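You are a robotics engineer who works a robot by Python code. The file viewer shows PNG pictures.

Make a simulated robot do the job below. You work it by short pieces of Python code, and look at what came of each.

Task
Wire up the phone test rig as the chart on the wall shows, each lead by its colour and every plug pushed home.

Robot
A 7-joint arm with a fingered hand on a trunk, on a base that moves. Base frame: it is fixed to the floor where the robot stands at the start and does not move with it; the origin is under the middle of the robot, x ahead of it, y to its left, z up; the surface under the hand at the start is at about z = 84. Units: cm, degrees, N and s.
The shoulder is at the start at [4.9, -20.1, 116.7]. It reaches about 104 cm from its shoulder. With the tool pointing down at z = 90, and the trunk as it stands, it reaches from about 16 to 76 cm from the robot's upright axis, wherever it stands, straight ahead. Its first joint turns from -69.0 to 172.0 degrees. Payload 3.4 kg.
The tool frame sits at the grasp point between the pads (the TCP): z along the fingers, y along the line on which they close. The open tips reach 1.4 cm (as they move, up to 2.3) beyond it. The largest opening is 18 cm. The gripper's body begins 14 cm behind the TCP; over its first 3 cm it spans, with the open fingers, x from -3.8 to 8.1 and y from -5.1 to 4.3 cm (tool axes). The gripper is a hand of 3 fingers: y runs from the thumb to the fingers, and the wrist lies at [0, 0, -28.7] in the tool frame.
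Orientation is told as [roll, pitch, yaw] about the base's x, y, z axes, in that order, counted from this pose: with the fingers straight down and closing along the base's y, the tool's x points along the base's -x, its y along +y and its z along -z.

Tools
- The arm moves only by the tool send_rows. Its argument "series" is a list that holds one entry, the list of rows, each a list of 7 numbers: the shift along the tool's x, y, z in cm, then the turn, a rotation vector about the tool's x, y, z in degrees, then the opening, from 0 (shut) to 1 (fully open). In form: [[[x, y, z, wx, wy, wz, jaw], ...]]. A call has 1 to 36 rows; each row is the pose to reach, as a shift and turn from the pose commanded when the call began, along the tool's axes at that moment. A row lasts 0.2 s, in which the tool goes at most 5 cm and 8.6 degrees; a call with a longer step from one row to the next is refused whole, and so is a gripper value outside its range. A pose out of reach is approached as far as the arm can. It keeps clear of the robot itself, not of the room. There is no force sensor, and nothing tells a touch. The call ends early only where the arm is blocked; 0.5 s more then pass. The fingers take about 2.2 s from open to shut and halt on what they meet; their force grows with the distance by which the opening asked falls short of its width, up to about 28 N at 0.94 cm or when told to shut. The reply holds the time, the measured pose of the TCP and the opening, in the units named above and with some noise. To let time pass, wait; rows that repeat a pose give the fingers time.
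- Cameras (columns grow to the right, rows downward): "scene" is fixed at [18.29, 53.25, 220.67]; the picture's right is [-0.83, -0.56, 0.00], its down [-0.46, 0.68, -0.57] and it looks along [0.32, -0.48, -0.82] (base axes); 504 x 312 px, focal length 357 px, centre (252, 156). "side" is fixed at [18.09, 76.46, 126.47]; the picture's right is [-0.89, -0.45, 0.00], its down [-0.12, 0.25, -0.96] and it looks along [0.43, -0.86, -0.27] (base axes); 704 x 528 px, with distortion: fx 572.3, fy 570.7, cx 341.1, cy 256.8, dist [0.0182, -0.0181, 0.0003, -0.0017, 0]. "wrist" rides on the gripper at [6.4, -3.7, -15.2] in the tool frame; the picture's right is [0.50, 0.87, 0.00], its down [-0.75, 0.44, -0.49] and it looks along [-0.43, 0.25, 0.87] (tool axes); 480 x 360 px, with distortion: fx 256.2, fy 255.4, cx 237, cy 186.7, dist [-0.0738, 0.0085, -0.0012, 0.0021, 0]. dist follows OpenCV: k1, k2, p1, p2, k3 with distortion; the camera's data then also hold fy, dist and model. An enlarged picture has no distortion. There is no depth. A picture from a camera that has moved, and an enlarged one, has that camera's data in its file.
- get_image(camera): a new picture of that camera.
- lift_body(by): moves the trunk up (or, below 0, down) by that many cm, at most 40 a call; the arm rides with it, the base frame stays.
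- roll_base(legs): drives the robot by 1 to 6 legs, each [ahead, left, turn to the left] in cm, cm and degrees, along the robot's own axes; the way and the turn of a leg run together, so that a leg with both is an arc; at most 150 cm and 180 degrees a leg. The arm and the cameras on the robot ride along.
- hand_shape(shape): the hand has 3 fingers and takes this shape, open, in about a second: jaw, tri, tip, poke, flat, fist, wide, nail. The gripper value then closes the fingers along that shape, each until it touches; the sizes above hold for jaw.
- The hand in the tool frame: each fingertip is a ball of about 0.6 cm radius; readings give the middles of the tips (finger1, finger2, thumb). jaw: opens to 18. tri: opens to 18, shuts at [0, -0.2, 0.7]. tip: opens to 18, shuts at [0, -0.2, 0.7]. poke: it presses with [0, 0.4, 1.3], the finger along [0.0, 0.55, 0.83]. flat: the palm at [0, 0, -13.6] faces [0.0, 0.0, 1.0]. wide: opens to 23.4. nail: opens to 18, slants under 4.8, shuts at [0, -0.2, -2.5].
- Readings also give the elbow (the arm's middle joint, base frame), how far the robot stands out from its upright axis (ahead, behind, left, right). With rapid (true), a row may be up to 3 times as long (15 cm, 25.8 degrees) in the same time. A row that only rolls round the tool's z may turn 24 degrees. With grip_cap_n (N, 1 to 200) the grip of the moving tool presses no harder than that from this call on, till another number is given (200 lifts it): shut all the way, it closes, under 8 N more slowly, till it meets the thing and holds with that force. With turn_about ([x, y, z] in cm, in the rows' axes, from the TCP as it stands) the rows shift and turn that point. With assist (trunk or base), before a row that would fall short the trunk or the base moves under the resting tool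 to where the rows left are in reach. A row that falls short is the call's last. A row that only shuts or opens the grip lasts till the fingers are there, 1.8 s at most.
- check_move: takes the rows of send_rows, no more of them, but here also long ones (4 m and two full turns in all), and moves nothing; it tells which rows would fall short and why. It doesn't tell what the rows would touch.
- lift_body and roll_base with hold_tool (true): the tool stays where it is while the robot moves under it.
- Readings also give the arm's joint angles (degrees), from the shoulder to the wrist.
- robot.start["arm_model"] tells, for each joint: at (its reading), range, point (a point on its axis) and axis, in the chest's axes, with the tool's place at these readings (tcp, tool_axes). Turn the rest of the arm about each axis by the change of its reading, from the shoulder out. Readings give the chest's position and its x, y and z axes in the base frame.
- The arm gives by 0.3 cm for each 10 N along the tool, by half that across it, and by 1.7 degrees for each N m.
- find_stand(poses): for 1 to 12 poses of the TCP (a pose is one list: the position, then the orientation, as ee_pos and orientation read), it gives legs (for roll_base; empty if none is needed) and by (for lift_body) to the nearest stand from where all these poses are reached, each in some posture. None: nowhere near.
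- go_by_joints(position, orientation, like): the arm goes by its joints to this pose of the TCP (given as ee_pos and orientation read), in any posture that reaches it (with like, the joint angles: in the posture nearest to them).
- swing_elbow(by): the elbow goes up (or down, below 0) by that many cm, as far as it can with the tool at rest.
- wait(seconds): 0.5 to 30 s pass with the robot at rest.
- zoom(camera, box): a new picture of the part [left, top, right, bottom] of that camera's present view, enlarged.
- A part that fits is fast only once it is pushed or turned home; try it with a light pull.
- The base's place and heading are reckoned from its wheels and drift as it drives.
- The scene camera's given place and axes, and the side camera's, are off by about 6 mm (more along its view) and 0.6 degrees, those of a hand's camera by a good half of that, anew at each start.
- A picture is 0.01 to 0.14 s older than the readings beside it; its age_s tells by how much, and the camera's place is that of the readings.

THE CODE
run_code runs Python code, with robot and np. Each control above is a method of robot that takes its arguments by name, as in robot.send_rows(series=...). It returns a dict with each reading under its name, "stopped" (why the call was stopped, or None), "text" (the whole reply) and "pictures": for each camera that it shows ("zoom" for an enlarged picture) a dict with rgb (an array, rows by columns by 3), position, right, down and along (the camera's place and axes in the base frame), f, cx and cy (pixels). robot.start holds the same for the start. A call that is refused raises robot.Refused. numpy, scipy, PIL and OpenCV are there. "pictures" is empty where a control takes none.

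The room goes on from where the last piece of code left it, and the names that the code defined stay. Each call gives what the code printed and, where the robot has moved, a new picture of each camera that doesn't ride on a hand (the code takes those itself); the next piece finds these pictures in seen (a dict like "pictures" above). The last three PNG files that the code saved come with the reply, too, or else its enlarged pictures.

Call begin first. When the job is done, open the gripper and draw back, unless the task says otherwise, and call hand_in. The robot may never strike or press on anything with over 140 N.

Request:
begin()

```text
The code runs in /workdir/runs/start0.
clock: 0.0
ee_pos: [39.84, -35.1, 116.6]
orientation: [0.1, 0.0, -0.2]
gripper_width: 18.01
shape: jaw
fingertips: [[8.31, 4.88, 0.69], [-8.31, 4.86, 0.65], [0.07, -9.53, 0.74]]
joint angles: [8.1, 131.1, 10.1, 103.4, -47.4, 91.1, 106.8]
elbow: [7.14, -48.73, 142.37]
trunk travel left (down, up): [-27.5, 26.7]
robot x, y, heading: [-0.07, 0.07, 0.1]
stands out: [49.1, 25.6, 23.8, 57.7]
chest position: [3.11, -0.68, 117.05]
chest axes: [[0.9952, 0.0005, -0.0978], [0.0, 1.0, 0.0052], [0.0978, -0.0052, 0.9952]]
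at 0 s; pictures: scene, side
```

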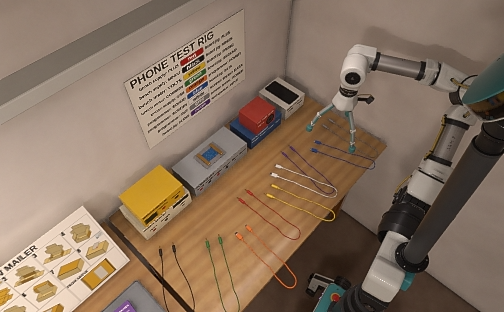

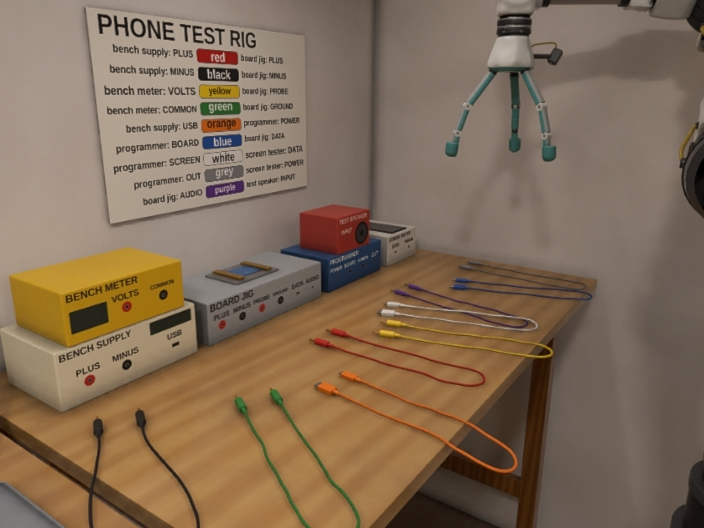

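```python
from PIL import Image
import json
def save(p,name,scale=1):
    im=Image.fromarray(np.asarray(p['rgb'] if isinstance(p,dict) else p).astype('uint8'))
    if scale!=1: im=im.resize((int(im.width*scale),int(im.height*scale)),Image.LANCZOS)
    im.save(name)
print({k:v for k,v in robot.start.items() if k not in('pictures',)})
for k,v in robot.start['pictures'].items(): print(k,{a:b for a,b in v.items() if a!='rgb'})
r=robot.zoom(camera='side',box=[80,0,320,230]); save(r['pictures']['zoom'],'a.png')
print({a:b for a,b in r['pictures']['zoom'].items() if a!='rgb'}, r['pictures']['zoom']['rgb'].shape)
r=robot.zoom(camera='side',box=[0,240,240,420]); save(r['pictures']['zoom'],'b.png')
r=robot.zoom(camera='side',box=[190,190,430,370]); save(r['pictures']['zoom'],'c.png')
```

```text
{'stopped': None, 'text': 'clock: 0.0\nee_pos: [39.84, -35.1, 116.6]\norientation: [0.1, 0.0, -0.2]\ngripper_width: 18.01\nshape: jaw\nfingertips: [[8.31, 4.88, 0.69], [-8.31, 4.86, 0.65], [0.07, -9.53, 0.74]]\njoint angles: [8.1, 131.1, 10.1, 103.4, -47.4, 91.1, 106.8]\nelbow: [7.14, -48.73, 142.37]\ntrunk travel left (down, up): [-27.5, 26.7]\nrobot x, y, heading: [-0.07, 0.07, 0.1]\nstands out: [49.1, 25.6, 23.8, 57.7]\nchest position: [3.11, -0.68, 117.05]\nchest axes: [[0.9952, 0.0005, -0.0978], [0.0, 1.0, 0.0052], [0.0978, -0.0052, 0.9952]]', 'clock': 0.0, 'ee_pos': [39.84, -35.1, 116.6], 'orientation': [0.1, 0.0, -0.2], 'gripper_width': 18.01, 'shape': 'jaw', 'fingertips': [[8.31, 4.88, 0.69], [-8.31, 4.86, 0.65], [0.07, -9.53, 0.74]], 'joint angles': [8.1, 131.1, 10.1, 103.4, -47.4, 91.1, 106.8], 'elbow': [7.14, -48.73, 142.37], 'trunk travel left (down, up)': [-27.5, 26.7], 'robot x, y, heading': [-0.07, 0.07, 0.1], 'stands out': [49.1, 25.6, 23.8, 57.7], 'chest position': [3.11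, -0.68, 117.05], 'chest axes': [[0.9952, 0.0005, -0.0978], [0.0, 1.0, 0.0052], [0.0978, -0.0052, 0.9952]], 'arm_model': {'at': [8.07, 131.1, 10.15, 103.45, -47.42, 91.1, 106.83], 'range': [[-66.0, 170.0], [-23.0, 147.0], [-147.0, 147.0], [2.0, 144.0], [-164.0, 164.0], [-115.0, 115.0], [-172.0, 172.0]], 'point': [[1.77, -12.0, -0.09], [1.76, -19.49, -0.06], [0.68, -28.15, 7.5], [1.21, -47.98, 26.0], [12.44, -46.96, 29.52], [33.52, -33.65, 31.96], [34.07, -33.7, 26.48]], 'axis': [[-0.0005, -1.0, 0.0052], [-0.9898, -0.0002, -0.1424], [-0.094, -0.7501, 0.6546], [-0.2798, 0.6509, 0.7057], [0.9511, 0.288, 0.1114], [-0.2856, 0.9576, -0.0377], [0.0993, -0.0095, -0.995]], 'slides': [False, False, False, False, False, False, False], 'tcp': [36.37, -33.92, 3.38], 'tool_axes': [[-0.9951, 0.0017, -0.0993], [0.0027, 1.0, -0.0093], [0.0993, -0.0095, -0.995]]}}
scene {'position': array([ 18.29,  53.25, 220.67]), 'right': array([-0.8294, -0.5587,  0.    ]), 'down': array([-0.4576,  0.6793, -0.5737]), 'along': array([ 0.3205, -0.4758, -0.8191]), 'f': 356.7, 'cx': 252.0, 'cy': 156.0, 'age_s': 0.069}
wrist {'position': array([ 33.62, -38.81, 131.71]), 'right': array([-4.974e-01,  8.675e-01,  8.000e-04]), 'down': array([0.7553, 0.4326, 0.4924]), 'along': array([ 0.4268,  0.2456, -0.8704]), 'f': 256.2, 'cx': 237.0, 'cy': 186.7, 'fy': 255.4, 'dist': array([-0.0738,  0.0085, -0.0012,  0.0021,  0.    ]), 'model': 'radial', 'age_s': 0.068}
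side {'position': array([ 18.09,  76.46, 126.47]), 'right': array([-0.8932, -0.4496,  0.    ]), 'down': array([-0.1235,  0.2453, -0.9616]), 'along': array([ 0.4323, -0.8589, -0.2746]), 'f': 572.3, 'cx': 341.1, 'cy': 256.8, 'fy': 570.7, 'dist': array([ 0.0182, -0.0181,  0.0003, -0.0017,  0.    ]), 'model': 'radial', 'age_s': 0.072}
{'position': array([ 18.09,  76.46, 126.47]), 'right': array([-0.8932, -0.4496,  0.    ]), 'down': array([-0.1235,  0.2453, -0.9616]), 'along': array([ 0.4323, -0.8589, -0.2746]), 'f': 1305.7, 'cx': 671.9, 'cy': 585.7, 'age_s': 0.072} (525, 704, 3)
at 0 s; pictures: a.png, b.png, c.png
```

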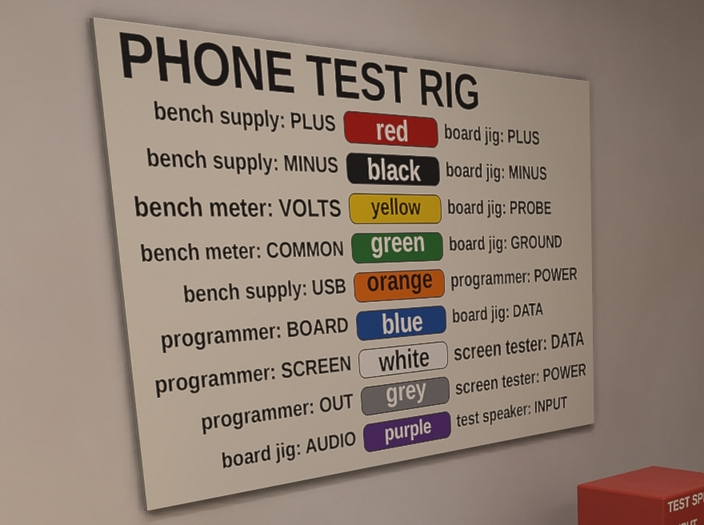

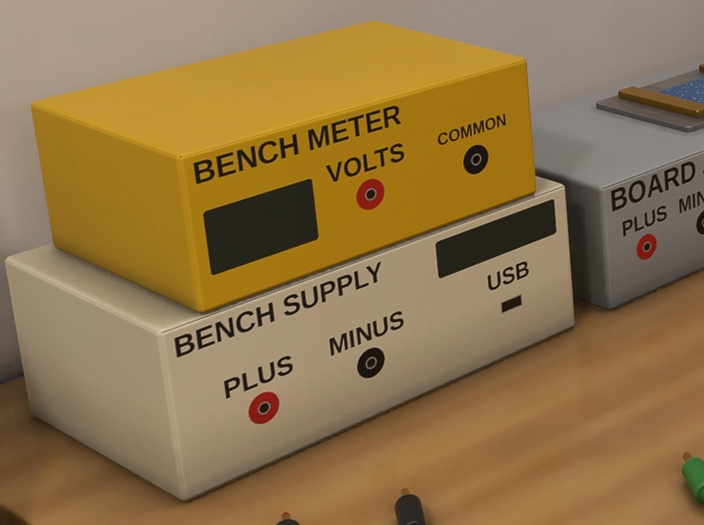

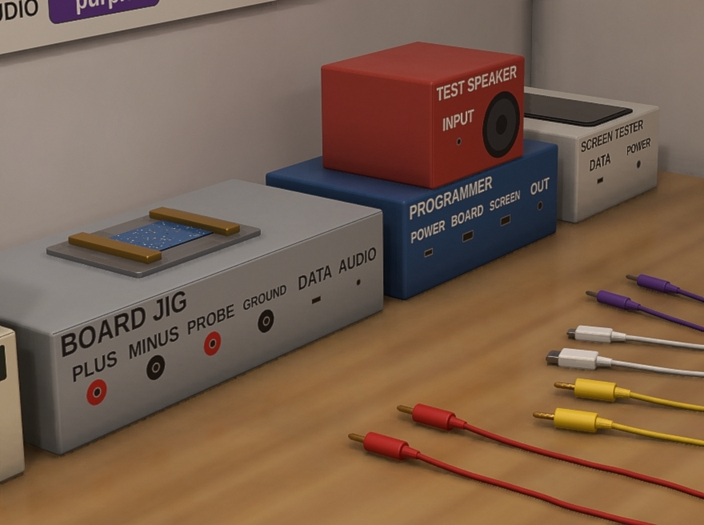

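```python
import cv2, time
from scipy.spatial.transform import Rotation as Ro
def ray(p,u,v):
    fy=p.get('fy',p['f'])
    if 'dist' in p:
        K=np.array([[p['f'],0,p['cx']],[0,fy,p['cy']],[0,0,1.]])
        x,y=cv2.undistortPoints(np.array([[[u,v]]],float),K,np.array(p['dist'],float))[0,0]
    else: x,y=(u-p['cx'])/p['f'],(v-p['cy'])/fy
    d=x*np.array(p['right'])+y*np.array(p['down'])+np.array(p['along'])
    return np.array(p['position'],float),d/np.linalg.norm(d)
def onz(p,u,v,z):
    o,d=ray(p,u,v); return o+d*(z-o[2])/d[2]
def proj(p,X):
    X=np.atleast_2d(np.array(X,float))-np.array(p['position'])
    c=np.stack([X@p['right'],X@p['down'],X@p['along']],1)
    K=np.array([[p['f'],0,p['cx']],[0,p.get('fy',p['f']),p['cy']],[0,0,1.]])
    return cv2.projectPoints(c,np.zeros(3),np.zeros(3),K,np.array(p.get('dist',[0]*5),float))[0][:,0]
def tri(rays):
    A=np.zeros((3,3));b=np.zeros(3)
    for o,d in rays:
        M=np.eye(3)-np.outer(d,d);A+=M;b+=M@o
    X=np.linalg.solve(A,b)
    return X,[float(np.linalg.norm(np.cross(X-o,d))) for o,d in rays]
np.set_printoptions(precision=2,suppress=True,linewidth=150)
Z={}
def zoom(cam,box,name=None):
    r=robot.zoom(camera=cam,box=[float(b) for b in box]); p=r['pictures']['zoom']
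    if name: save(p,name+'.png'); Z[name]=p
    return p
zoom('side',[360,240,480,330],'a');zoom('side',[290,295,430,400],'b');zoom('scene',[100,70,400,312],'c')
```

```text
at 0 s; pictures: a.png, b.png, c.png
```

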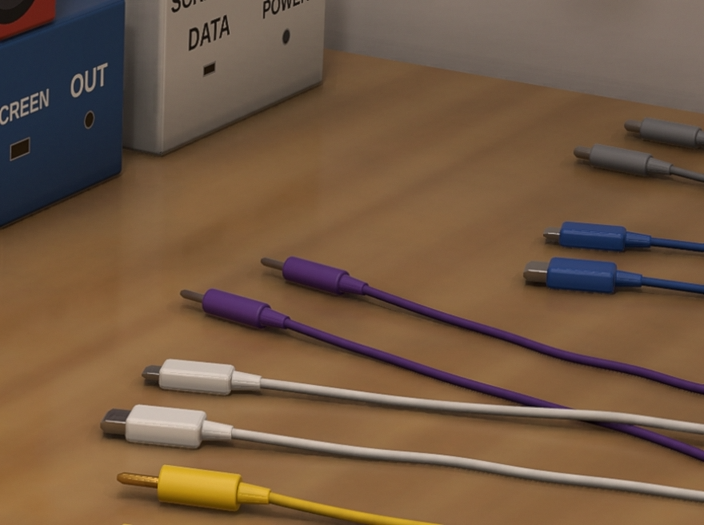

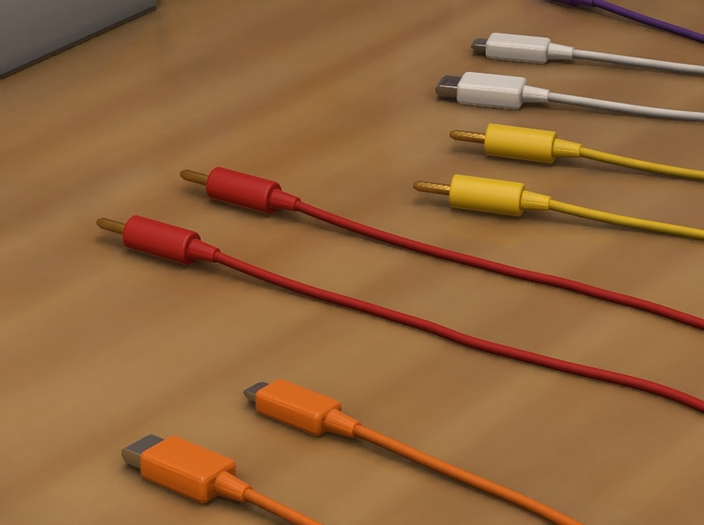

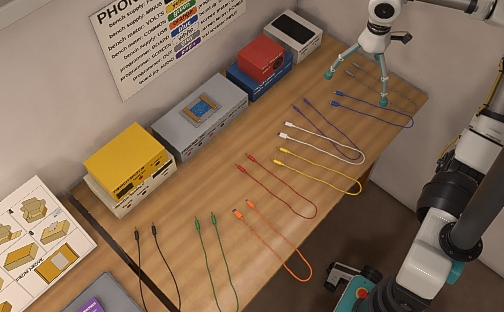

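```python
S=robot.start['pictures']
for n,(u,v) in dict(blk1=(98,428),blk2=(141,418),gr1=(240,404),gr2=(276,397),or1=(326,387),or2=(348,376),red1=(322,342),red2=(337,332),ye1=(388,334),ye2=(395,324),wh1=(388,313),wh2=(394,305),pu1=(402,292),pu2=(416,287),bl1=(461,287),bl2=(463,280),gy1=(468,267),gy2=(475,263)).items():
    print(n,onz(S['side'],u,v,84.6))
for n,(u,v) in dict(supL=(62,411),supR=(197,351),jigL=(210,345),jigR=(321,297),progL=(327,292),progR=(380,270),scL=(387,266),scR=(415,255),tabFR=(596,279),tabF=(384,527),tabL=(0,415)).items():
    print(n,onz(S['side'],u,v,84))
w=robot.get_image(camera='wrist')['pictures']['wrist']; save(w,'a.png',2)
save(S['scene'],'b.png',2.5)
```

```text
blk1 [75.69 32.02 84.6 ]
blk2 [72.5  27.79 84.6 ]
gr1 [62.83 18.98 84.6 ]
gr2 [59.38 15.12 84.6 ]
or1 [54.35  9.36 84.6 ]
or2 [52.95  4.82 84.6 ]
red1 [62.52 -4.4  84.6 ]
red2 [62.17 -9.46 84.6 ]
ye1 [ 53.52 -12.8   84.6 ]
ye2 [ 54.11 -17.73  84.6 ]
wh1 [ 57.42 -22.36  84.6 ]
wh2 [ 58.02 -27.07  84.6 ]
pu1 [ 59.42 -35.34  84.6 ]
pu2 [ 57.82 -39.93  84.6 ]
bl1 [ 48.78 -44.49  84.6 ]
bl2 [ 49.72 -49.64  84.6 ]
gy1 [ 51.38 -60.48  84.6 ]
gy2 [ 50.69 -64.78  84.6 ]
supL [84.39 30.61 84.  ]
supR [80.5   7.23 84.  ]
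jigL [80.09  4.31 84.  ]
jigR [ 74.54 -26.    84.  ]
progL [ 74.91 -29.46  84.  ]
progR [ 70.84 -49.99  84.  ]
scL [ 70.6  -53.98  84.  ]
scR [ 67.71 -67.07  84.  ]
tabFR [ 22.17 -66.45  84.  ]
tabF [35.99 31.16 84.  ]
tabL [91.06 35.07 84.  ]
at 0 s; pictures: a.png, b.png
```

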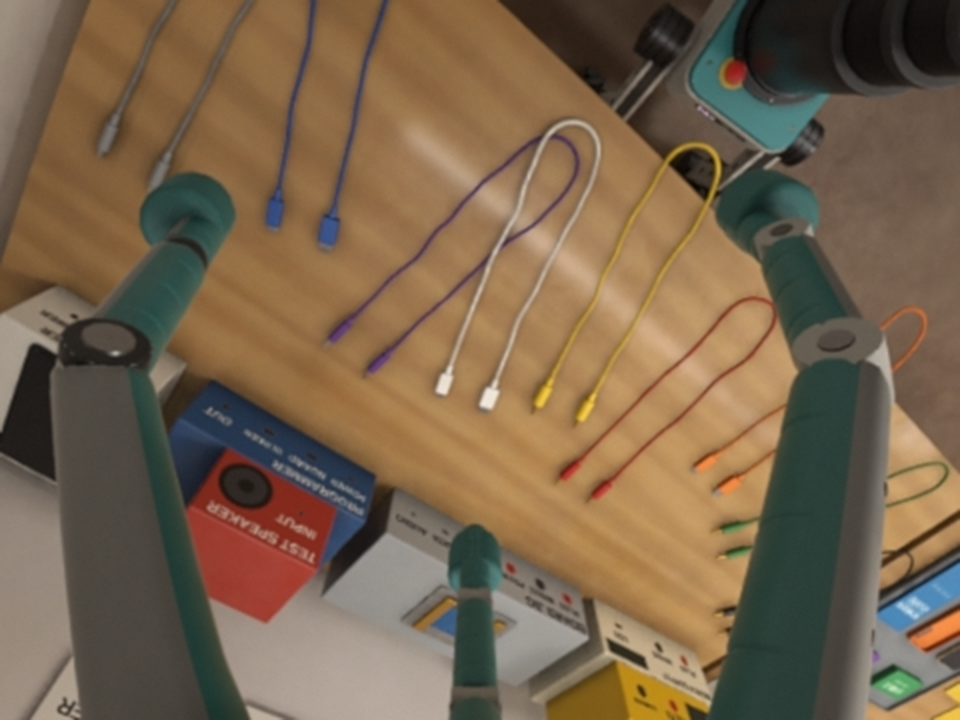

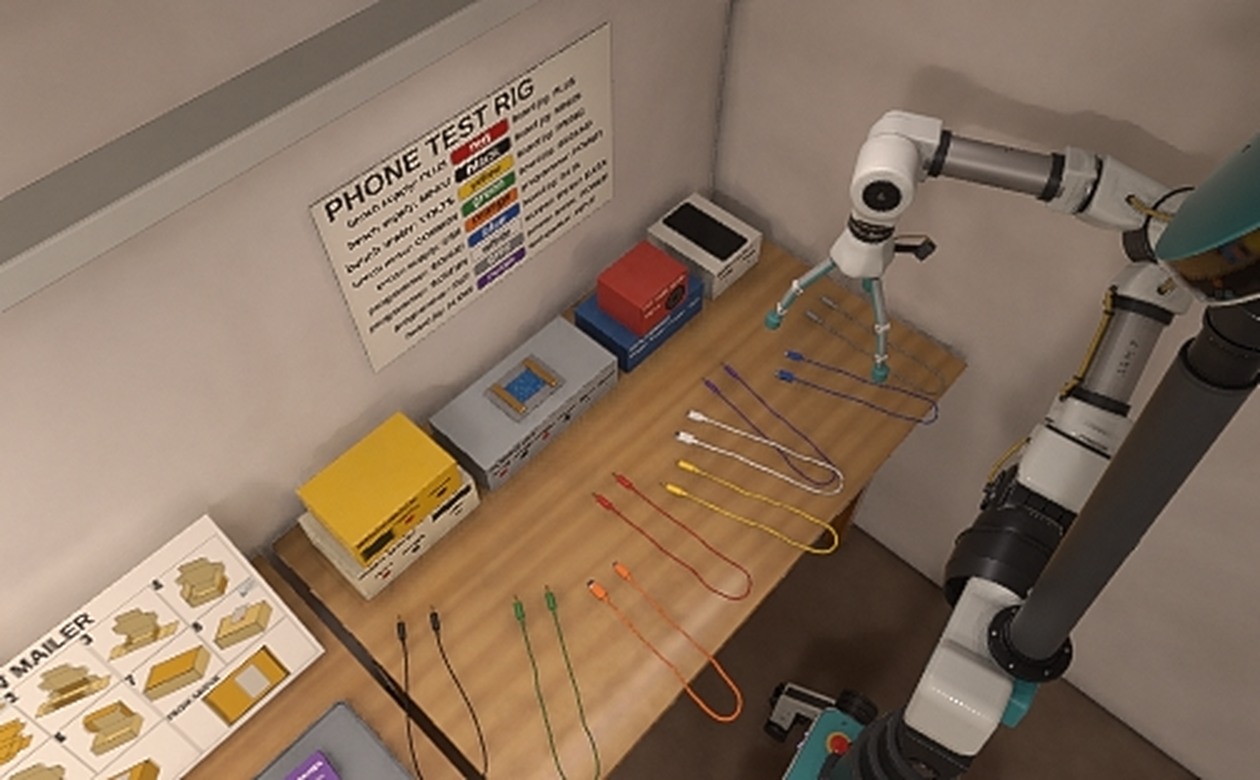

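```python
def st(r,keys=('clock','ee_pos','orientation','gripper_width','fingertips','stopped')):
    print({k:r.get(k) for k in keys})
for j in [0.3,0.15,0.1,0.06,0.0]:
    r=robot.send_rows(series=[[[0,0,0,0,0,0,j]]*2]); st(r)
    if j==0.06:
        zoom('side',[440,0,620,180],'a'); save(robot.get_image(camera='wrist')['pictures']['wrist'],'b.png',2); zoom('wrist',[177,90,297,180],'c')
print(r['text']); print(r['pictures'].keys())
```

```text
{'clock': 3.6, 'ee_pos': [39.73, -35.21, 116.61], 'orientation': [0.1, 0.1, -0.2], 'gripper_width': 5.26, 'fingertips': [[2.89, 1.65, 0.8], [-2.92, 1.64, 0.78], [0.02, -3.29, 0.77]], 'stopped': None}
{'clock': 5.0, 'ee_pos': [39.74, -35.17, 116.63], 'orientation': [0.1, 0.1, -0.2], 'gripper_width': 2.84, 'fingertips': [[1.71, 0.89, 0.7], [-1.72, 0.86, 0.7], [0.03, -1.93, 0.76]], 'stopped': None}
{'clock': 6.1, 'ee_pos': [39.74, -35.17, 116.63], 'orientation': [0.1, 0.1, -0.2], 'gripper_width': 1.79, 'fingertips': [[1.34, 0.68, 0.71], [-1.39, 0.78, 0.64], [-0.02, -1.48, 0.68]], 'stopped': None}
{'clock': 7.3, 'ee_pos': [39.74, -35.17, 116.63], 'orientation': [0.1, 0.1, -0.2], 'gripper_width': 1.18, 'fingertips': [[0.86, 0.63, 0.66], [-0.87, 0.59, 0.71], [0.03, -1.11, 0.66]], 'stopped': None}
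{'clock': 8.8, 'ee_pos': [39.74, -35.17, 116.63], 'orientation': [0.1, 0.1, -0.2], 'gripper_width': 0.0, 'fingertips': [[0.26, 0.39, 0.79], [-0.37, 0.34, 0.67], [-0.02, -0.23, 0.57]], 'stopped': None}
clock: 8.8
ee_pos: [39.74, -35.17, 116.63]
orientation: [0.1, 0.1, -0.2]
gripper_width: 0.0
shape: jaw
fingertips: [[0.26, 0.39, 0.79], [-0.37, 0.34, 0.67], [-0.02, -0.23, 0.57]]
joint angles: [8.2, 131.1, 10.1, 103.7, -47.3, 91.1, 107.0]
elbow: [7.03, -48.73, 142.56]
joints allow a turn about the tool's z of: [80.0, -290.0]
trunk travel left (down, up): [-27.5, 26.7]
robot x, y, heading: [-0.07, 0.07, 0.1]
stands out: [45.6, 25.6, 23.8, 57.7]
chest position: [3.11, -0.68, 117.05]
chest axes: [[0.9952, 0.0005, -0.0978], [0.0, 1.0, 0.0052], [0.0978, -0.0052, 0.9952]]
dict_keys([])
at 9 s; pictures: scene, side, a.png, b.png, c.png
```

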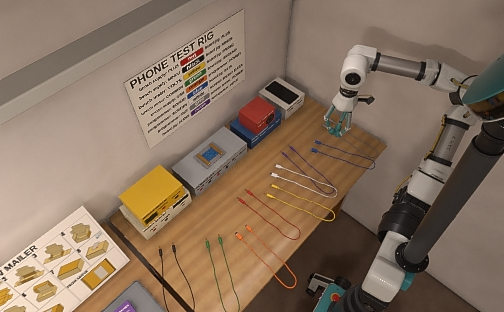

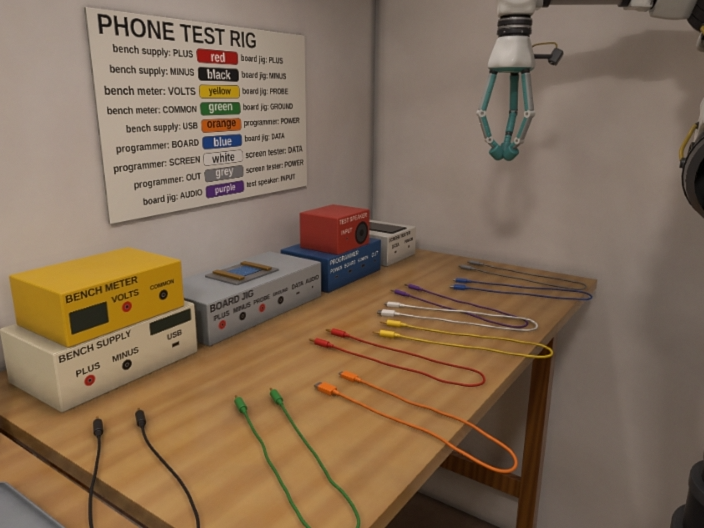

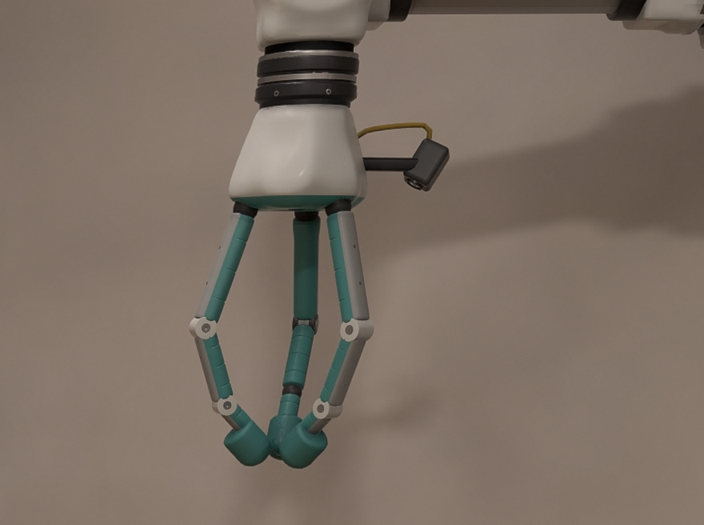

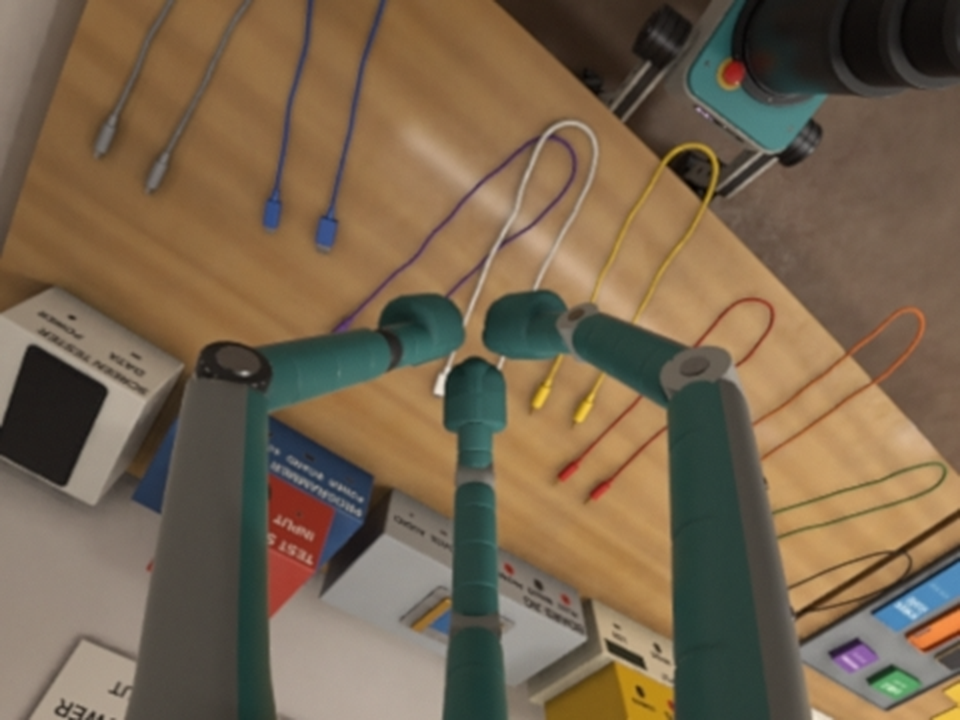

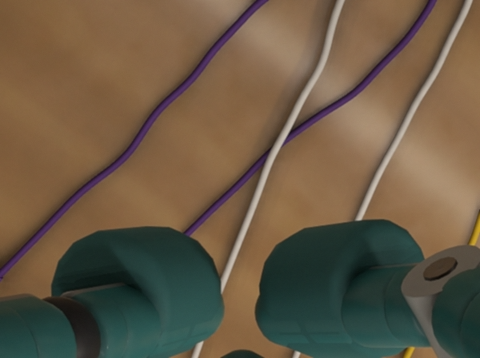

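```python
ims=[];wims=[]
for sh in ['jaw','tri','tip','nail']:
    r=robot.hand_shape(shape=sh)
    for j in [0.2,0.12,0.065]:
        r=robot.send_rows(series=[[[0,0,0,0,0,0,j]]*2]); print(sh,j,r['gripper_width'],r['fingertips'])
    ims.append(zoom('side',[462,90,562,165])['rgb']); wims.append(zoom('wrist',[167,120,307,225])['rgb'])
def grid(L,n):
    h=max(a.shape[0] for a in L);w=max(a.shape[1] for a in L)
    L=[np.pad(a,((0,h-a.shape[0]),(0,w-a.shape[1]),(0,0))) for a in L]
    while len(L)%n: L.append(np.zeros_like(L[0]))
    return np.vstack([np.hstack(L[i:i+n]) for i in range(0,len(L),n)])
save(grid(ims,2),'a.png');save(grid(wims,2),'b.png')
```

```text
jaw 0.2 3.47 [[1.92, 1.13, 0.69], [-1.88, 1.11, 0.74], [-0.01, -2.37, 0.65]]
jaw 0.12 2.15 [[1.54, 0.9, 0.7], [-1.56, 0.88, 0.67], [0.07, -1.71, 0.72]]
jaw 0.065 1.29 [[1.06, 0.51, 0.72], [-1.0, 0.53, 0.71], [-0.02, -1.17, 0.67]]
tri 0.2 3.49 [[2.02, 1.26, 0.67], [-1.97, 1.19, 0.66], [0.04, -2.41, 0.75]]
tri 0.12 2.07 [[1.48, 0.76, 0.71], [-1.51, 0.81, 0.64], [-0.03, -1.78, 0.78]]
tri 0.065 1.09 [[0.66, 0.36, 0.63], [-0.65, 0.31, 0.7], [0.02, -0.88, 0.58]]
tip 0.2 3.52 [[2.13, 1.16, 0.8], [-2.09, 1.21, 0.8], [-0.01, -2.47, 0.68]]
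tip 0.12 2.19 [[1.57, 0.83, 0.69], [-1.52, 0.78, 0.71], [-0.01, -1.68, 0.71]]
tip 0.065 1.01 [[0.81, 0.53, 0.69], [-0.91, 0.55, 0.72], [0.0, -0.96, 0.72]]
nail 0.2 3.5 [[2.05, 1.16, -2.5], [-2.06, 1.2, -2.53], [0.0, -2.38, -2.5]]
nail 0.12 2.12 [[1.54, 0.79, -2.58], [-1.41, 0.89, -2.53], [-0.03, -1.7, -2.42]]
nail 0.065 1.14 [[0.93, 0.58, -2.44], [-1.03, 0.54, -2.52], [-0.01, -1.13, -2.51]]
at 32 s; pictures: scene, side, a.png, b.png
```

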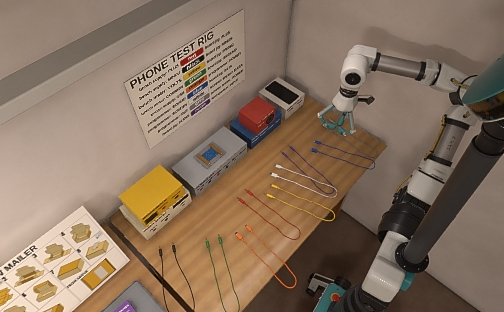

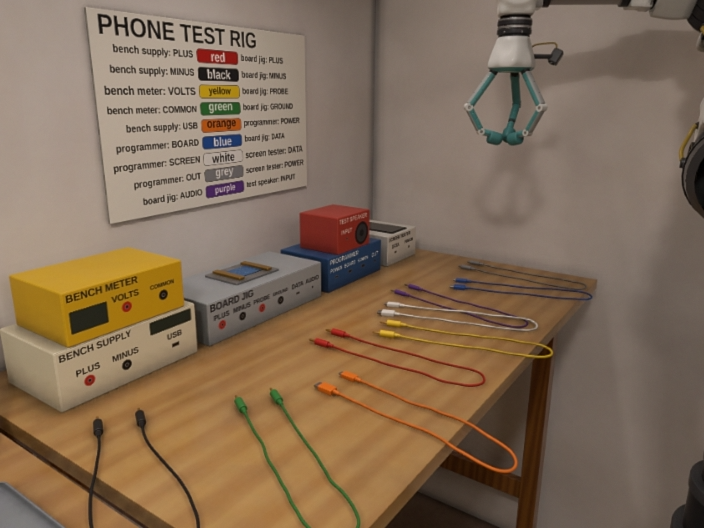

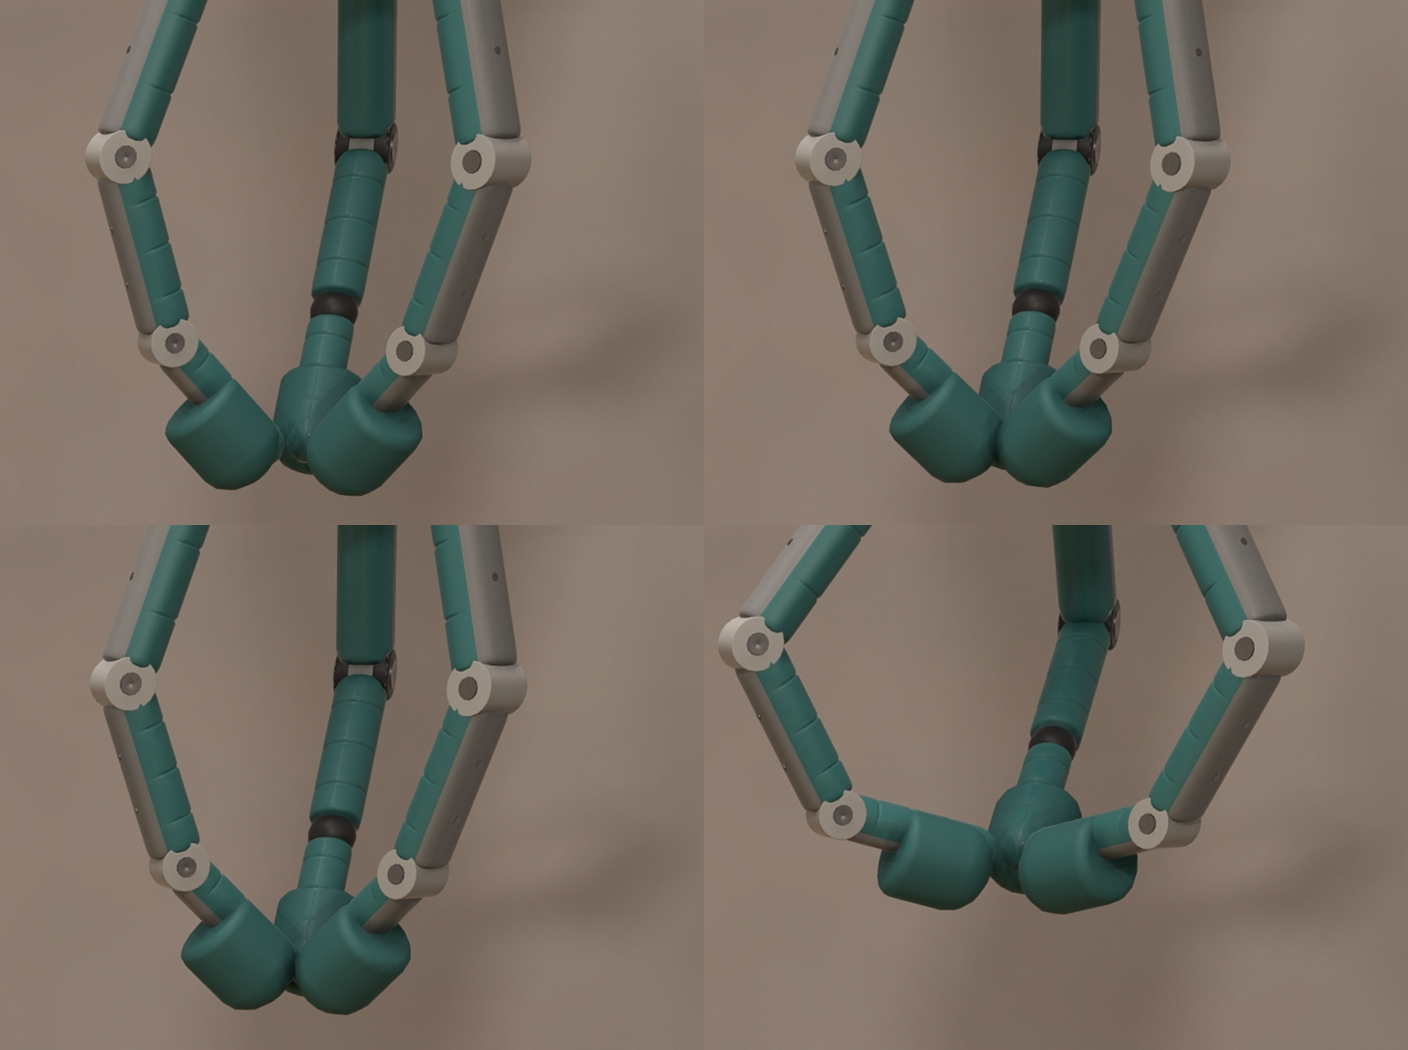

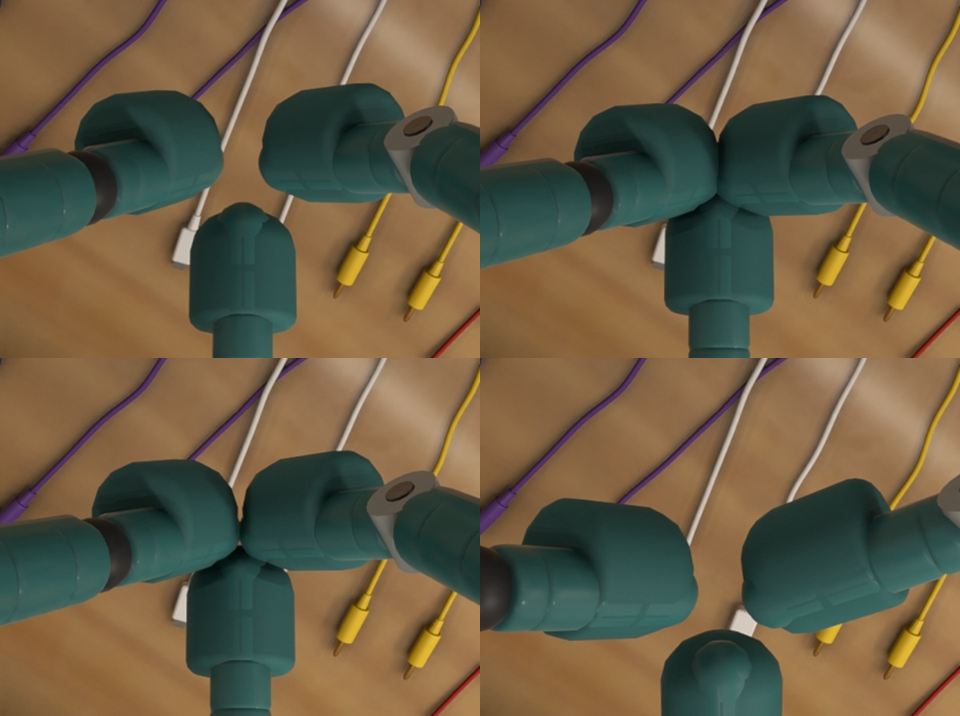

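```python
R0=np.diag([-1.,1,-1])
def RM(o): return Ro.from_euler('xyz',o,degrees=True).as_matrix()@R0
def RPY(R): return Ro.from_matrix(R@R0.T).as_euler('xyz',degrees=True)
G={'jaw':0.065,'last':None}
def upd(r):
    G['last']=r; return r
def meas(n=1):
    P=[];Rs=[]
    for i in range(n):
        r=robot.wait(seconds=0.5); P.append(r['ee_pos']); Rs.append(RM(r['orientation']))
    upd(r)
    return np.mean(P,0),Ro.from_matrix(Rs).mean().as_matrix()
def sync(n=3):
    G['p'],G['R']=meas(n); return G['p'],RPY(G['R'])
def mkrows(p,R,jaw,step,astep,p0=None,R0_=None):
    pc,Rc=G['p'],G['R']
    d=Rc.T@(np.array(p,float)-pc); w=Ro.from_matrix(Rc.T@R).as_rotvec(degrees=True)
    n=max(1,int(np.ceil(max(np.linalg.norm(d)/step,np.linalg.norm(w)/astep))))
    return [[*map(float,d*(i+1)/n),*map(float,w*(i+1)/n),float(jaw)] for i in range(n)]
def move(p=None,R=None,jaw=None,step=2.5,astep=6,hold=0,quiet=False,**kw):
    p=G['p'].copy() if p is None else np.array(p,float)
    R=G['R'] if R is None else (RM(R) if np.ndim(R)==1 else np.array(R))
    if jaw is not None: G['jaw']=jaw
    while True:
        rows=mkrows(p,R,G['jaw'],step,astep)
        more=len(rows)>36-hold
        rows=rows[:36-hold]
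        if not more: rows+= [rows[-1]]*hold
        r=upd(robot.send_rows(series=[rows],**kw))
        l=np.array(rows[-1]); G['p']=G['p']+G['R']@l[:3]; G['R']=G['R']@Ro.from_rotvec(l[3:6],degrees=True).as_matrix()
        e=np.array(r['ee_pos'])-G['p']; ea=Ro.from_matrix(RM(r['orientation'])@G['R'].T).as_rotvec(degrees=True)
        if r['stopped'] or np.linalg.norm(e)>1.5:
            print('!!',r['stopped'],e,ea); print(r['text']); sync(); raise RuntimeError('move stopped')
        if not more: break
    if not quiet: print('at',np.array(r['ee_pos']),np.array(r['orientation']),'err',e,ea,'w',r['gripper_width'])
    return r
def grip(j,n=2,**kw):
    G['jaw']=j
    r=upd(robot.send_rows(series=[[[0,0,0,0,0,0,float(j)]]*n],**kw)); return r
r=robot.hand_shape(shape='jaw'); grip(0.25)
for i in range(5):
    r=robot.wait(seconds=0.5); w=robot.get_image(camera='wrist')['pictures']['wrist']; print(r['ee_pos'],r['orientation'],w['position'],np.round(w['along'],4).tolist())
print(sync())
ims=[];PP=[]
for yaw in [-19,-49,11,41]:
    r=move(R=[0,0,yaw]); print(r['fingertips'],r['stands out'])
    p=zoom('side',[457,100,557,175]); PP.append((p,r)); ims.append(p['rgb'])
save(grid(ims,2),'a.png')
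```

```text
[39.74, -35.17, 116.63] [0.1, 0.1, -0.2] [ 33.37 -38.73 131.53] [0.4262, 0.2461, -0.8706]
[39.74, -35.17, 116.63] [0.1, 0.1, -0.2] [ 33.37 -38.73 131.53] [0.4262, 0.246, -0.8706]
[39.74, -35.17, 116.63] [0.1, 0.1, -0.2] [ 33.37 -38.73 131.53] [0.4262, 0.246, -0.8706]
[39.74, -35.17, 116.63] [0.1, 0.1, -0.2] [ 33.37 -38.73 131.52] [0.4262, 0.246, -0.8706]
[39.74, -35.17, 116.63] [0.1, 0.1, -0.2] [ 33.37 -38.73 131.53] [0.4262, 0.246, -0.8706]
(array([ 39.74, -35.17, 116.63]), array([ 0.1,  0.1, -0.2]))
at [ 39.72 -35.22 116.62] [ -0.1   0.  -18.7] err [-0.02 -0.05 -0.01] [-0.09  0.03  0.3 ] w 4.31
[[2.49, 1.32, 0.81], [-2.49, 1.41, 0.7], [-0.07, -2.87, 0.76]] [47.2, 25.6, 23.8, 56.1]
at [ 39.73 -35.04 116.59] [ -0.1  -0.2 -48.8] err [-0.01  0.13 -0.04] [-0.22 -0.06  0.2 ] w 4.31
[[2.49, 1.32, 0.81], [-2.49, 1.41, 0.7], [-0.07, -2.87, 0.76]] [47.0, 25.6, 23.8, 54.6]
at [ 39.74 -35.05 116.55] [-0.2 -0.1 11. ] err [ 0.    0.12 -0.08] [-0.18 -0.14 -0.  ] w 4.31
[[2.49, 1.32, 0.81], [-2.49, 1.41, 0.7], [-0.07, -2.87, 0.76]] [46.2, 25.6, 23.8, 59.2]
at [ 39.74 -35.04 116.52] [ 0.   0.  41.1] err [ 0.    0.13 -0.11] [ 0.  -0.   0.1] w 4.31
[[2.49, 1.32, 0.81], [-2.49, 1.41, 0.7], [-0.07, -2.87, 0.76]] [46.9, 25.6, 23.8, 60.7]
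at 47 s; pictures: scene, side, a.png
```

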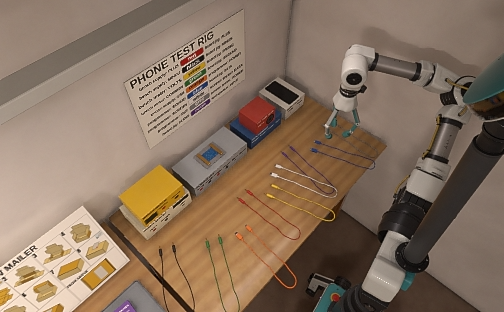

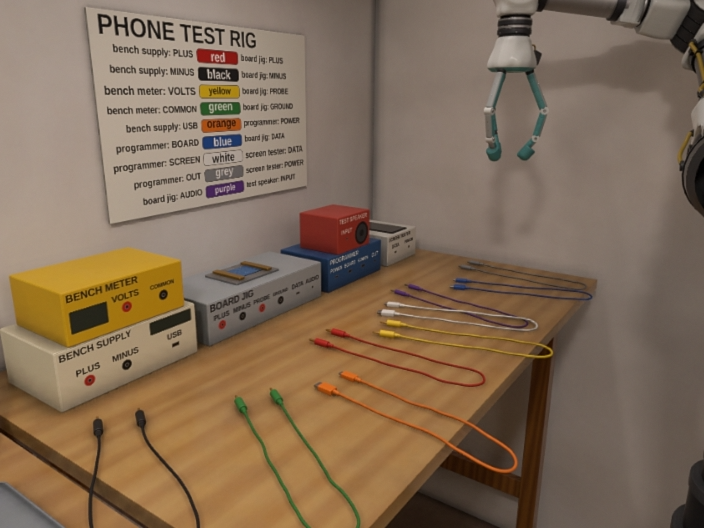

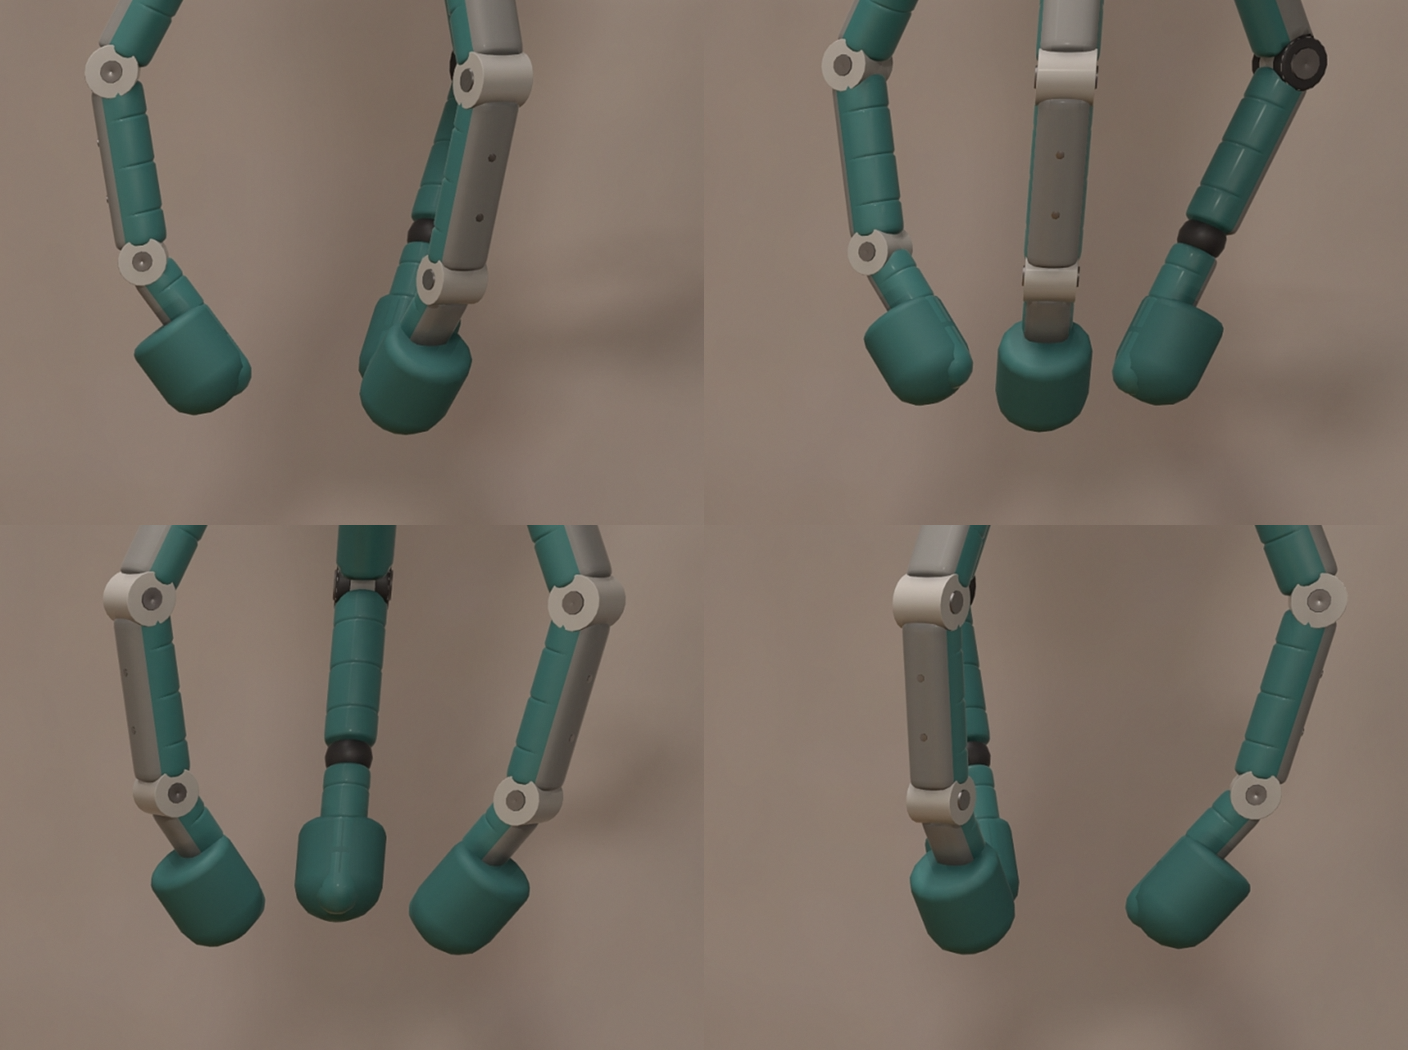

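```python
def wpic(): return robot.get_image(camera='wrist')['pictures']['wrist']
def HR(yaw,tilt,spin=0,roll=0):
    # hand leaning back by tilt from a heading yaw; spin = turn about the hand's own axis (ccw from above)
    return (Ro.from_euler('z',yaw,degrees=True)*Ro.from_euler('x',roll,degrees=True)*Ro.from_euler('y',-tilt,degrees=True)*Ro.from_euler('z',spin,degrees=True)).as_matrix()@R0
grip(0.8)
move(R=[0,0,0])
r=move([58,-25,102],HR(-10,25,-30))
print(r['text'])
w=wpic(); save(w,'a.png',2)
```

```text
at [ 39.7  -35.   116.56] [ 0.1  0.2 -0.1] err [-0.04  0.17 -0.07] [ 0.1  0.2 -0.1] w 14.5
at [ 57.98 -24.86 101.96] [ 13.3 -21.6 -42.3] err [-0.02  0.14 -0.04] [ 0.03 -0.21  0.26] w 14.51
clock: 53.2
ee_pos: [57.98, -24.86, 101.96]
orientation: [13.3, -21.6, -42.3]
gripper_width: 14.51
shape: jaw
fingertips: [[6.76, 3.81, 0.73], [-6.81, 3.88, 0.81], [-0.02, -7.91, 0.72]]
joint angles: [-17.8, 146.0, 17.2, 110.8, -67.0, 43.5, 173.3]
elbow: [20.58, -40.91, 145.15]
joints allow a turn about the tool's z of: [0.0, -350.0]
trunk travel left (down, up): [-27.5, 26.7]
robot x, y, heading: [-0.07, 0.06, 0.1]
stands out: [66.3, 25.6, 23.8, 49.7]
chest position: [3.2, -0.42, 117.14]
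chest axes: [[0.9952, 0.0005, -0.0984], [-0.0001, 1.0, 0.0042], [0.0984, -0.0041, 0.9951]]
at 53 s; pictures: scene, side, a.png
```

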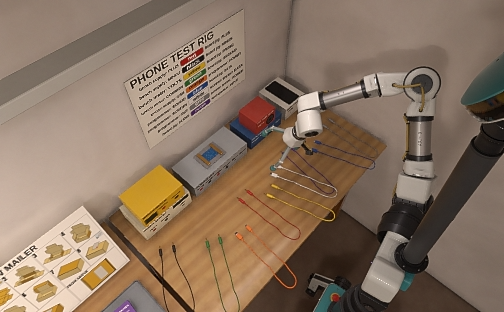

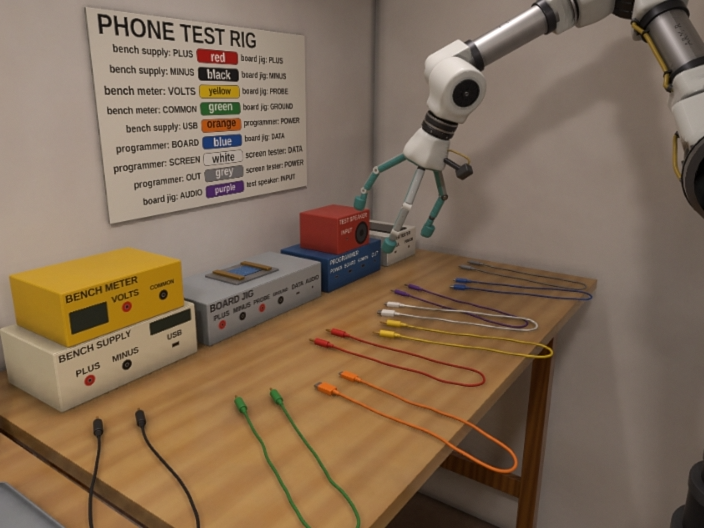

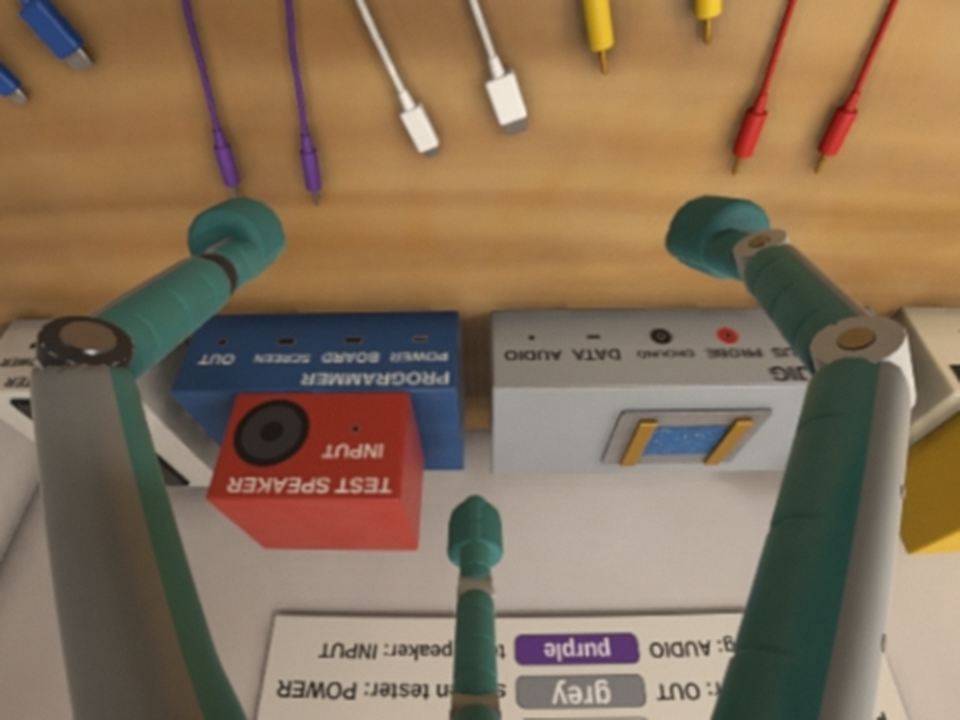

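```python
import pickle
def mosaic(cam,box,nx,ny,pad=3):
    l,t,r_,b=box; w=(r_-l)/nx; h=(b-t)/ny; tiles=[]
    W,H={'wrist':(480,360),'side':(704,528),'scene':(504,312)}[cam]
    for j in range(ny):
        for i in range(nx):
            bb=[max(0,l+i*w-pad),max(0,t+j*h-pad),min(W,l+(i+1)*w+pad),min(H,t+(j+1)*h+pad)]
            tiles.append(zoom(cam,bb))
    f=max(p['f'] for p in tiles)
    x0=min(-p['cx']/p['f'] for p in tiles);x1=max((p['rgb'].shape[1]-p['cx'])/p['f'] for p in tiles)
    y0=min(-p['cy']/p['f'] for p in tiles);y1=max((p['rgb'].shape[0]-p['cy'])/p['f'] for p in tiles)
    out=np.zeros((int((y1-y0)*f),int((x1-x0)*f),3),np.float32); wt=np.zeros(out.shape[:2],np.float32)
    cx,cy=-x0*f,-y0*f
    for p in tiles:
        s=f/p['f']; M=np.array([[s,0,cx-s*p['cx']+(s-1)*.5],[0,s,cy-s*p['cy']+(s-1)*.5]])
        m=np.zeros(p['rgb'].shape[:2],np.uint8); m[1:-1,1:-1]=1; m=cv2.distanceTransform(m,cv2.DIST_L2,3)
        mm=cv2.warpAffine(m,M,out.shape[1::-1]); out+=cv2.warpAffine(p['rgb'].astype(np.float32),M,out.shape[1::-1],flags=cv2.INTER_CUBIC)*mm[...,None]; wt+=mm
    q={k:tiles[0][k] for k in('position','right','down','along')}
    q.update(rgb=np.clip(out/np.maximum(wt,1e-6)[...,None],0,255).astype(np.uint8),f=f,cx=cx,cy=cy,cam=cam)
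    return q
t=time.time(); m=mosaic('wrist',[0,0,480,360],4,4); print(time.time()-t,m['rgb'].shape,m['f'],m['cx'],m['cy'])
CAL=[(m,G['last'])]
save(m,'a.png')
print(robot.wait(seconds=.5)['clock'])
```

```text
21.189412832260132 (1465, 1947, 3) 930.6 968.8344827586207 757.8620689655173
53.7
at 54 s; pictures: scene, side, a.png
```

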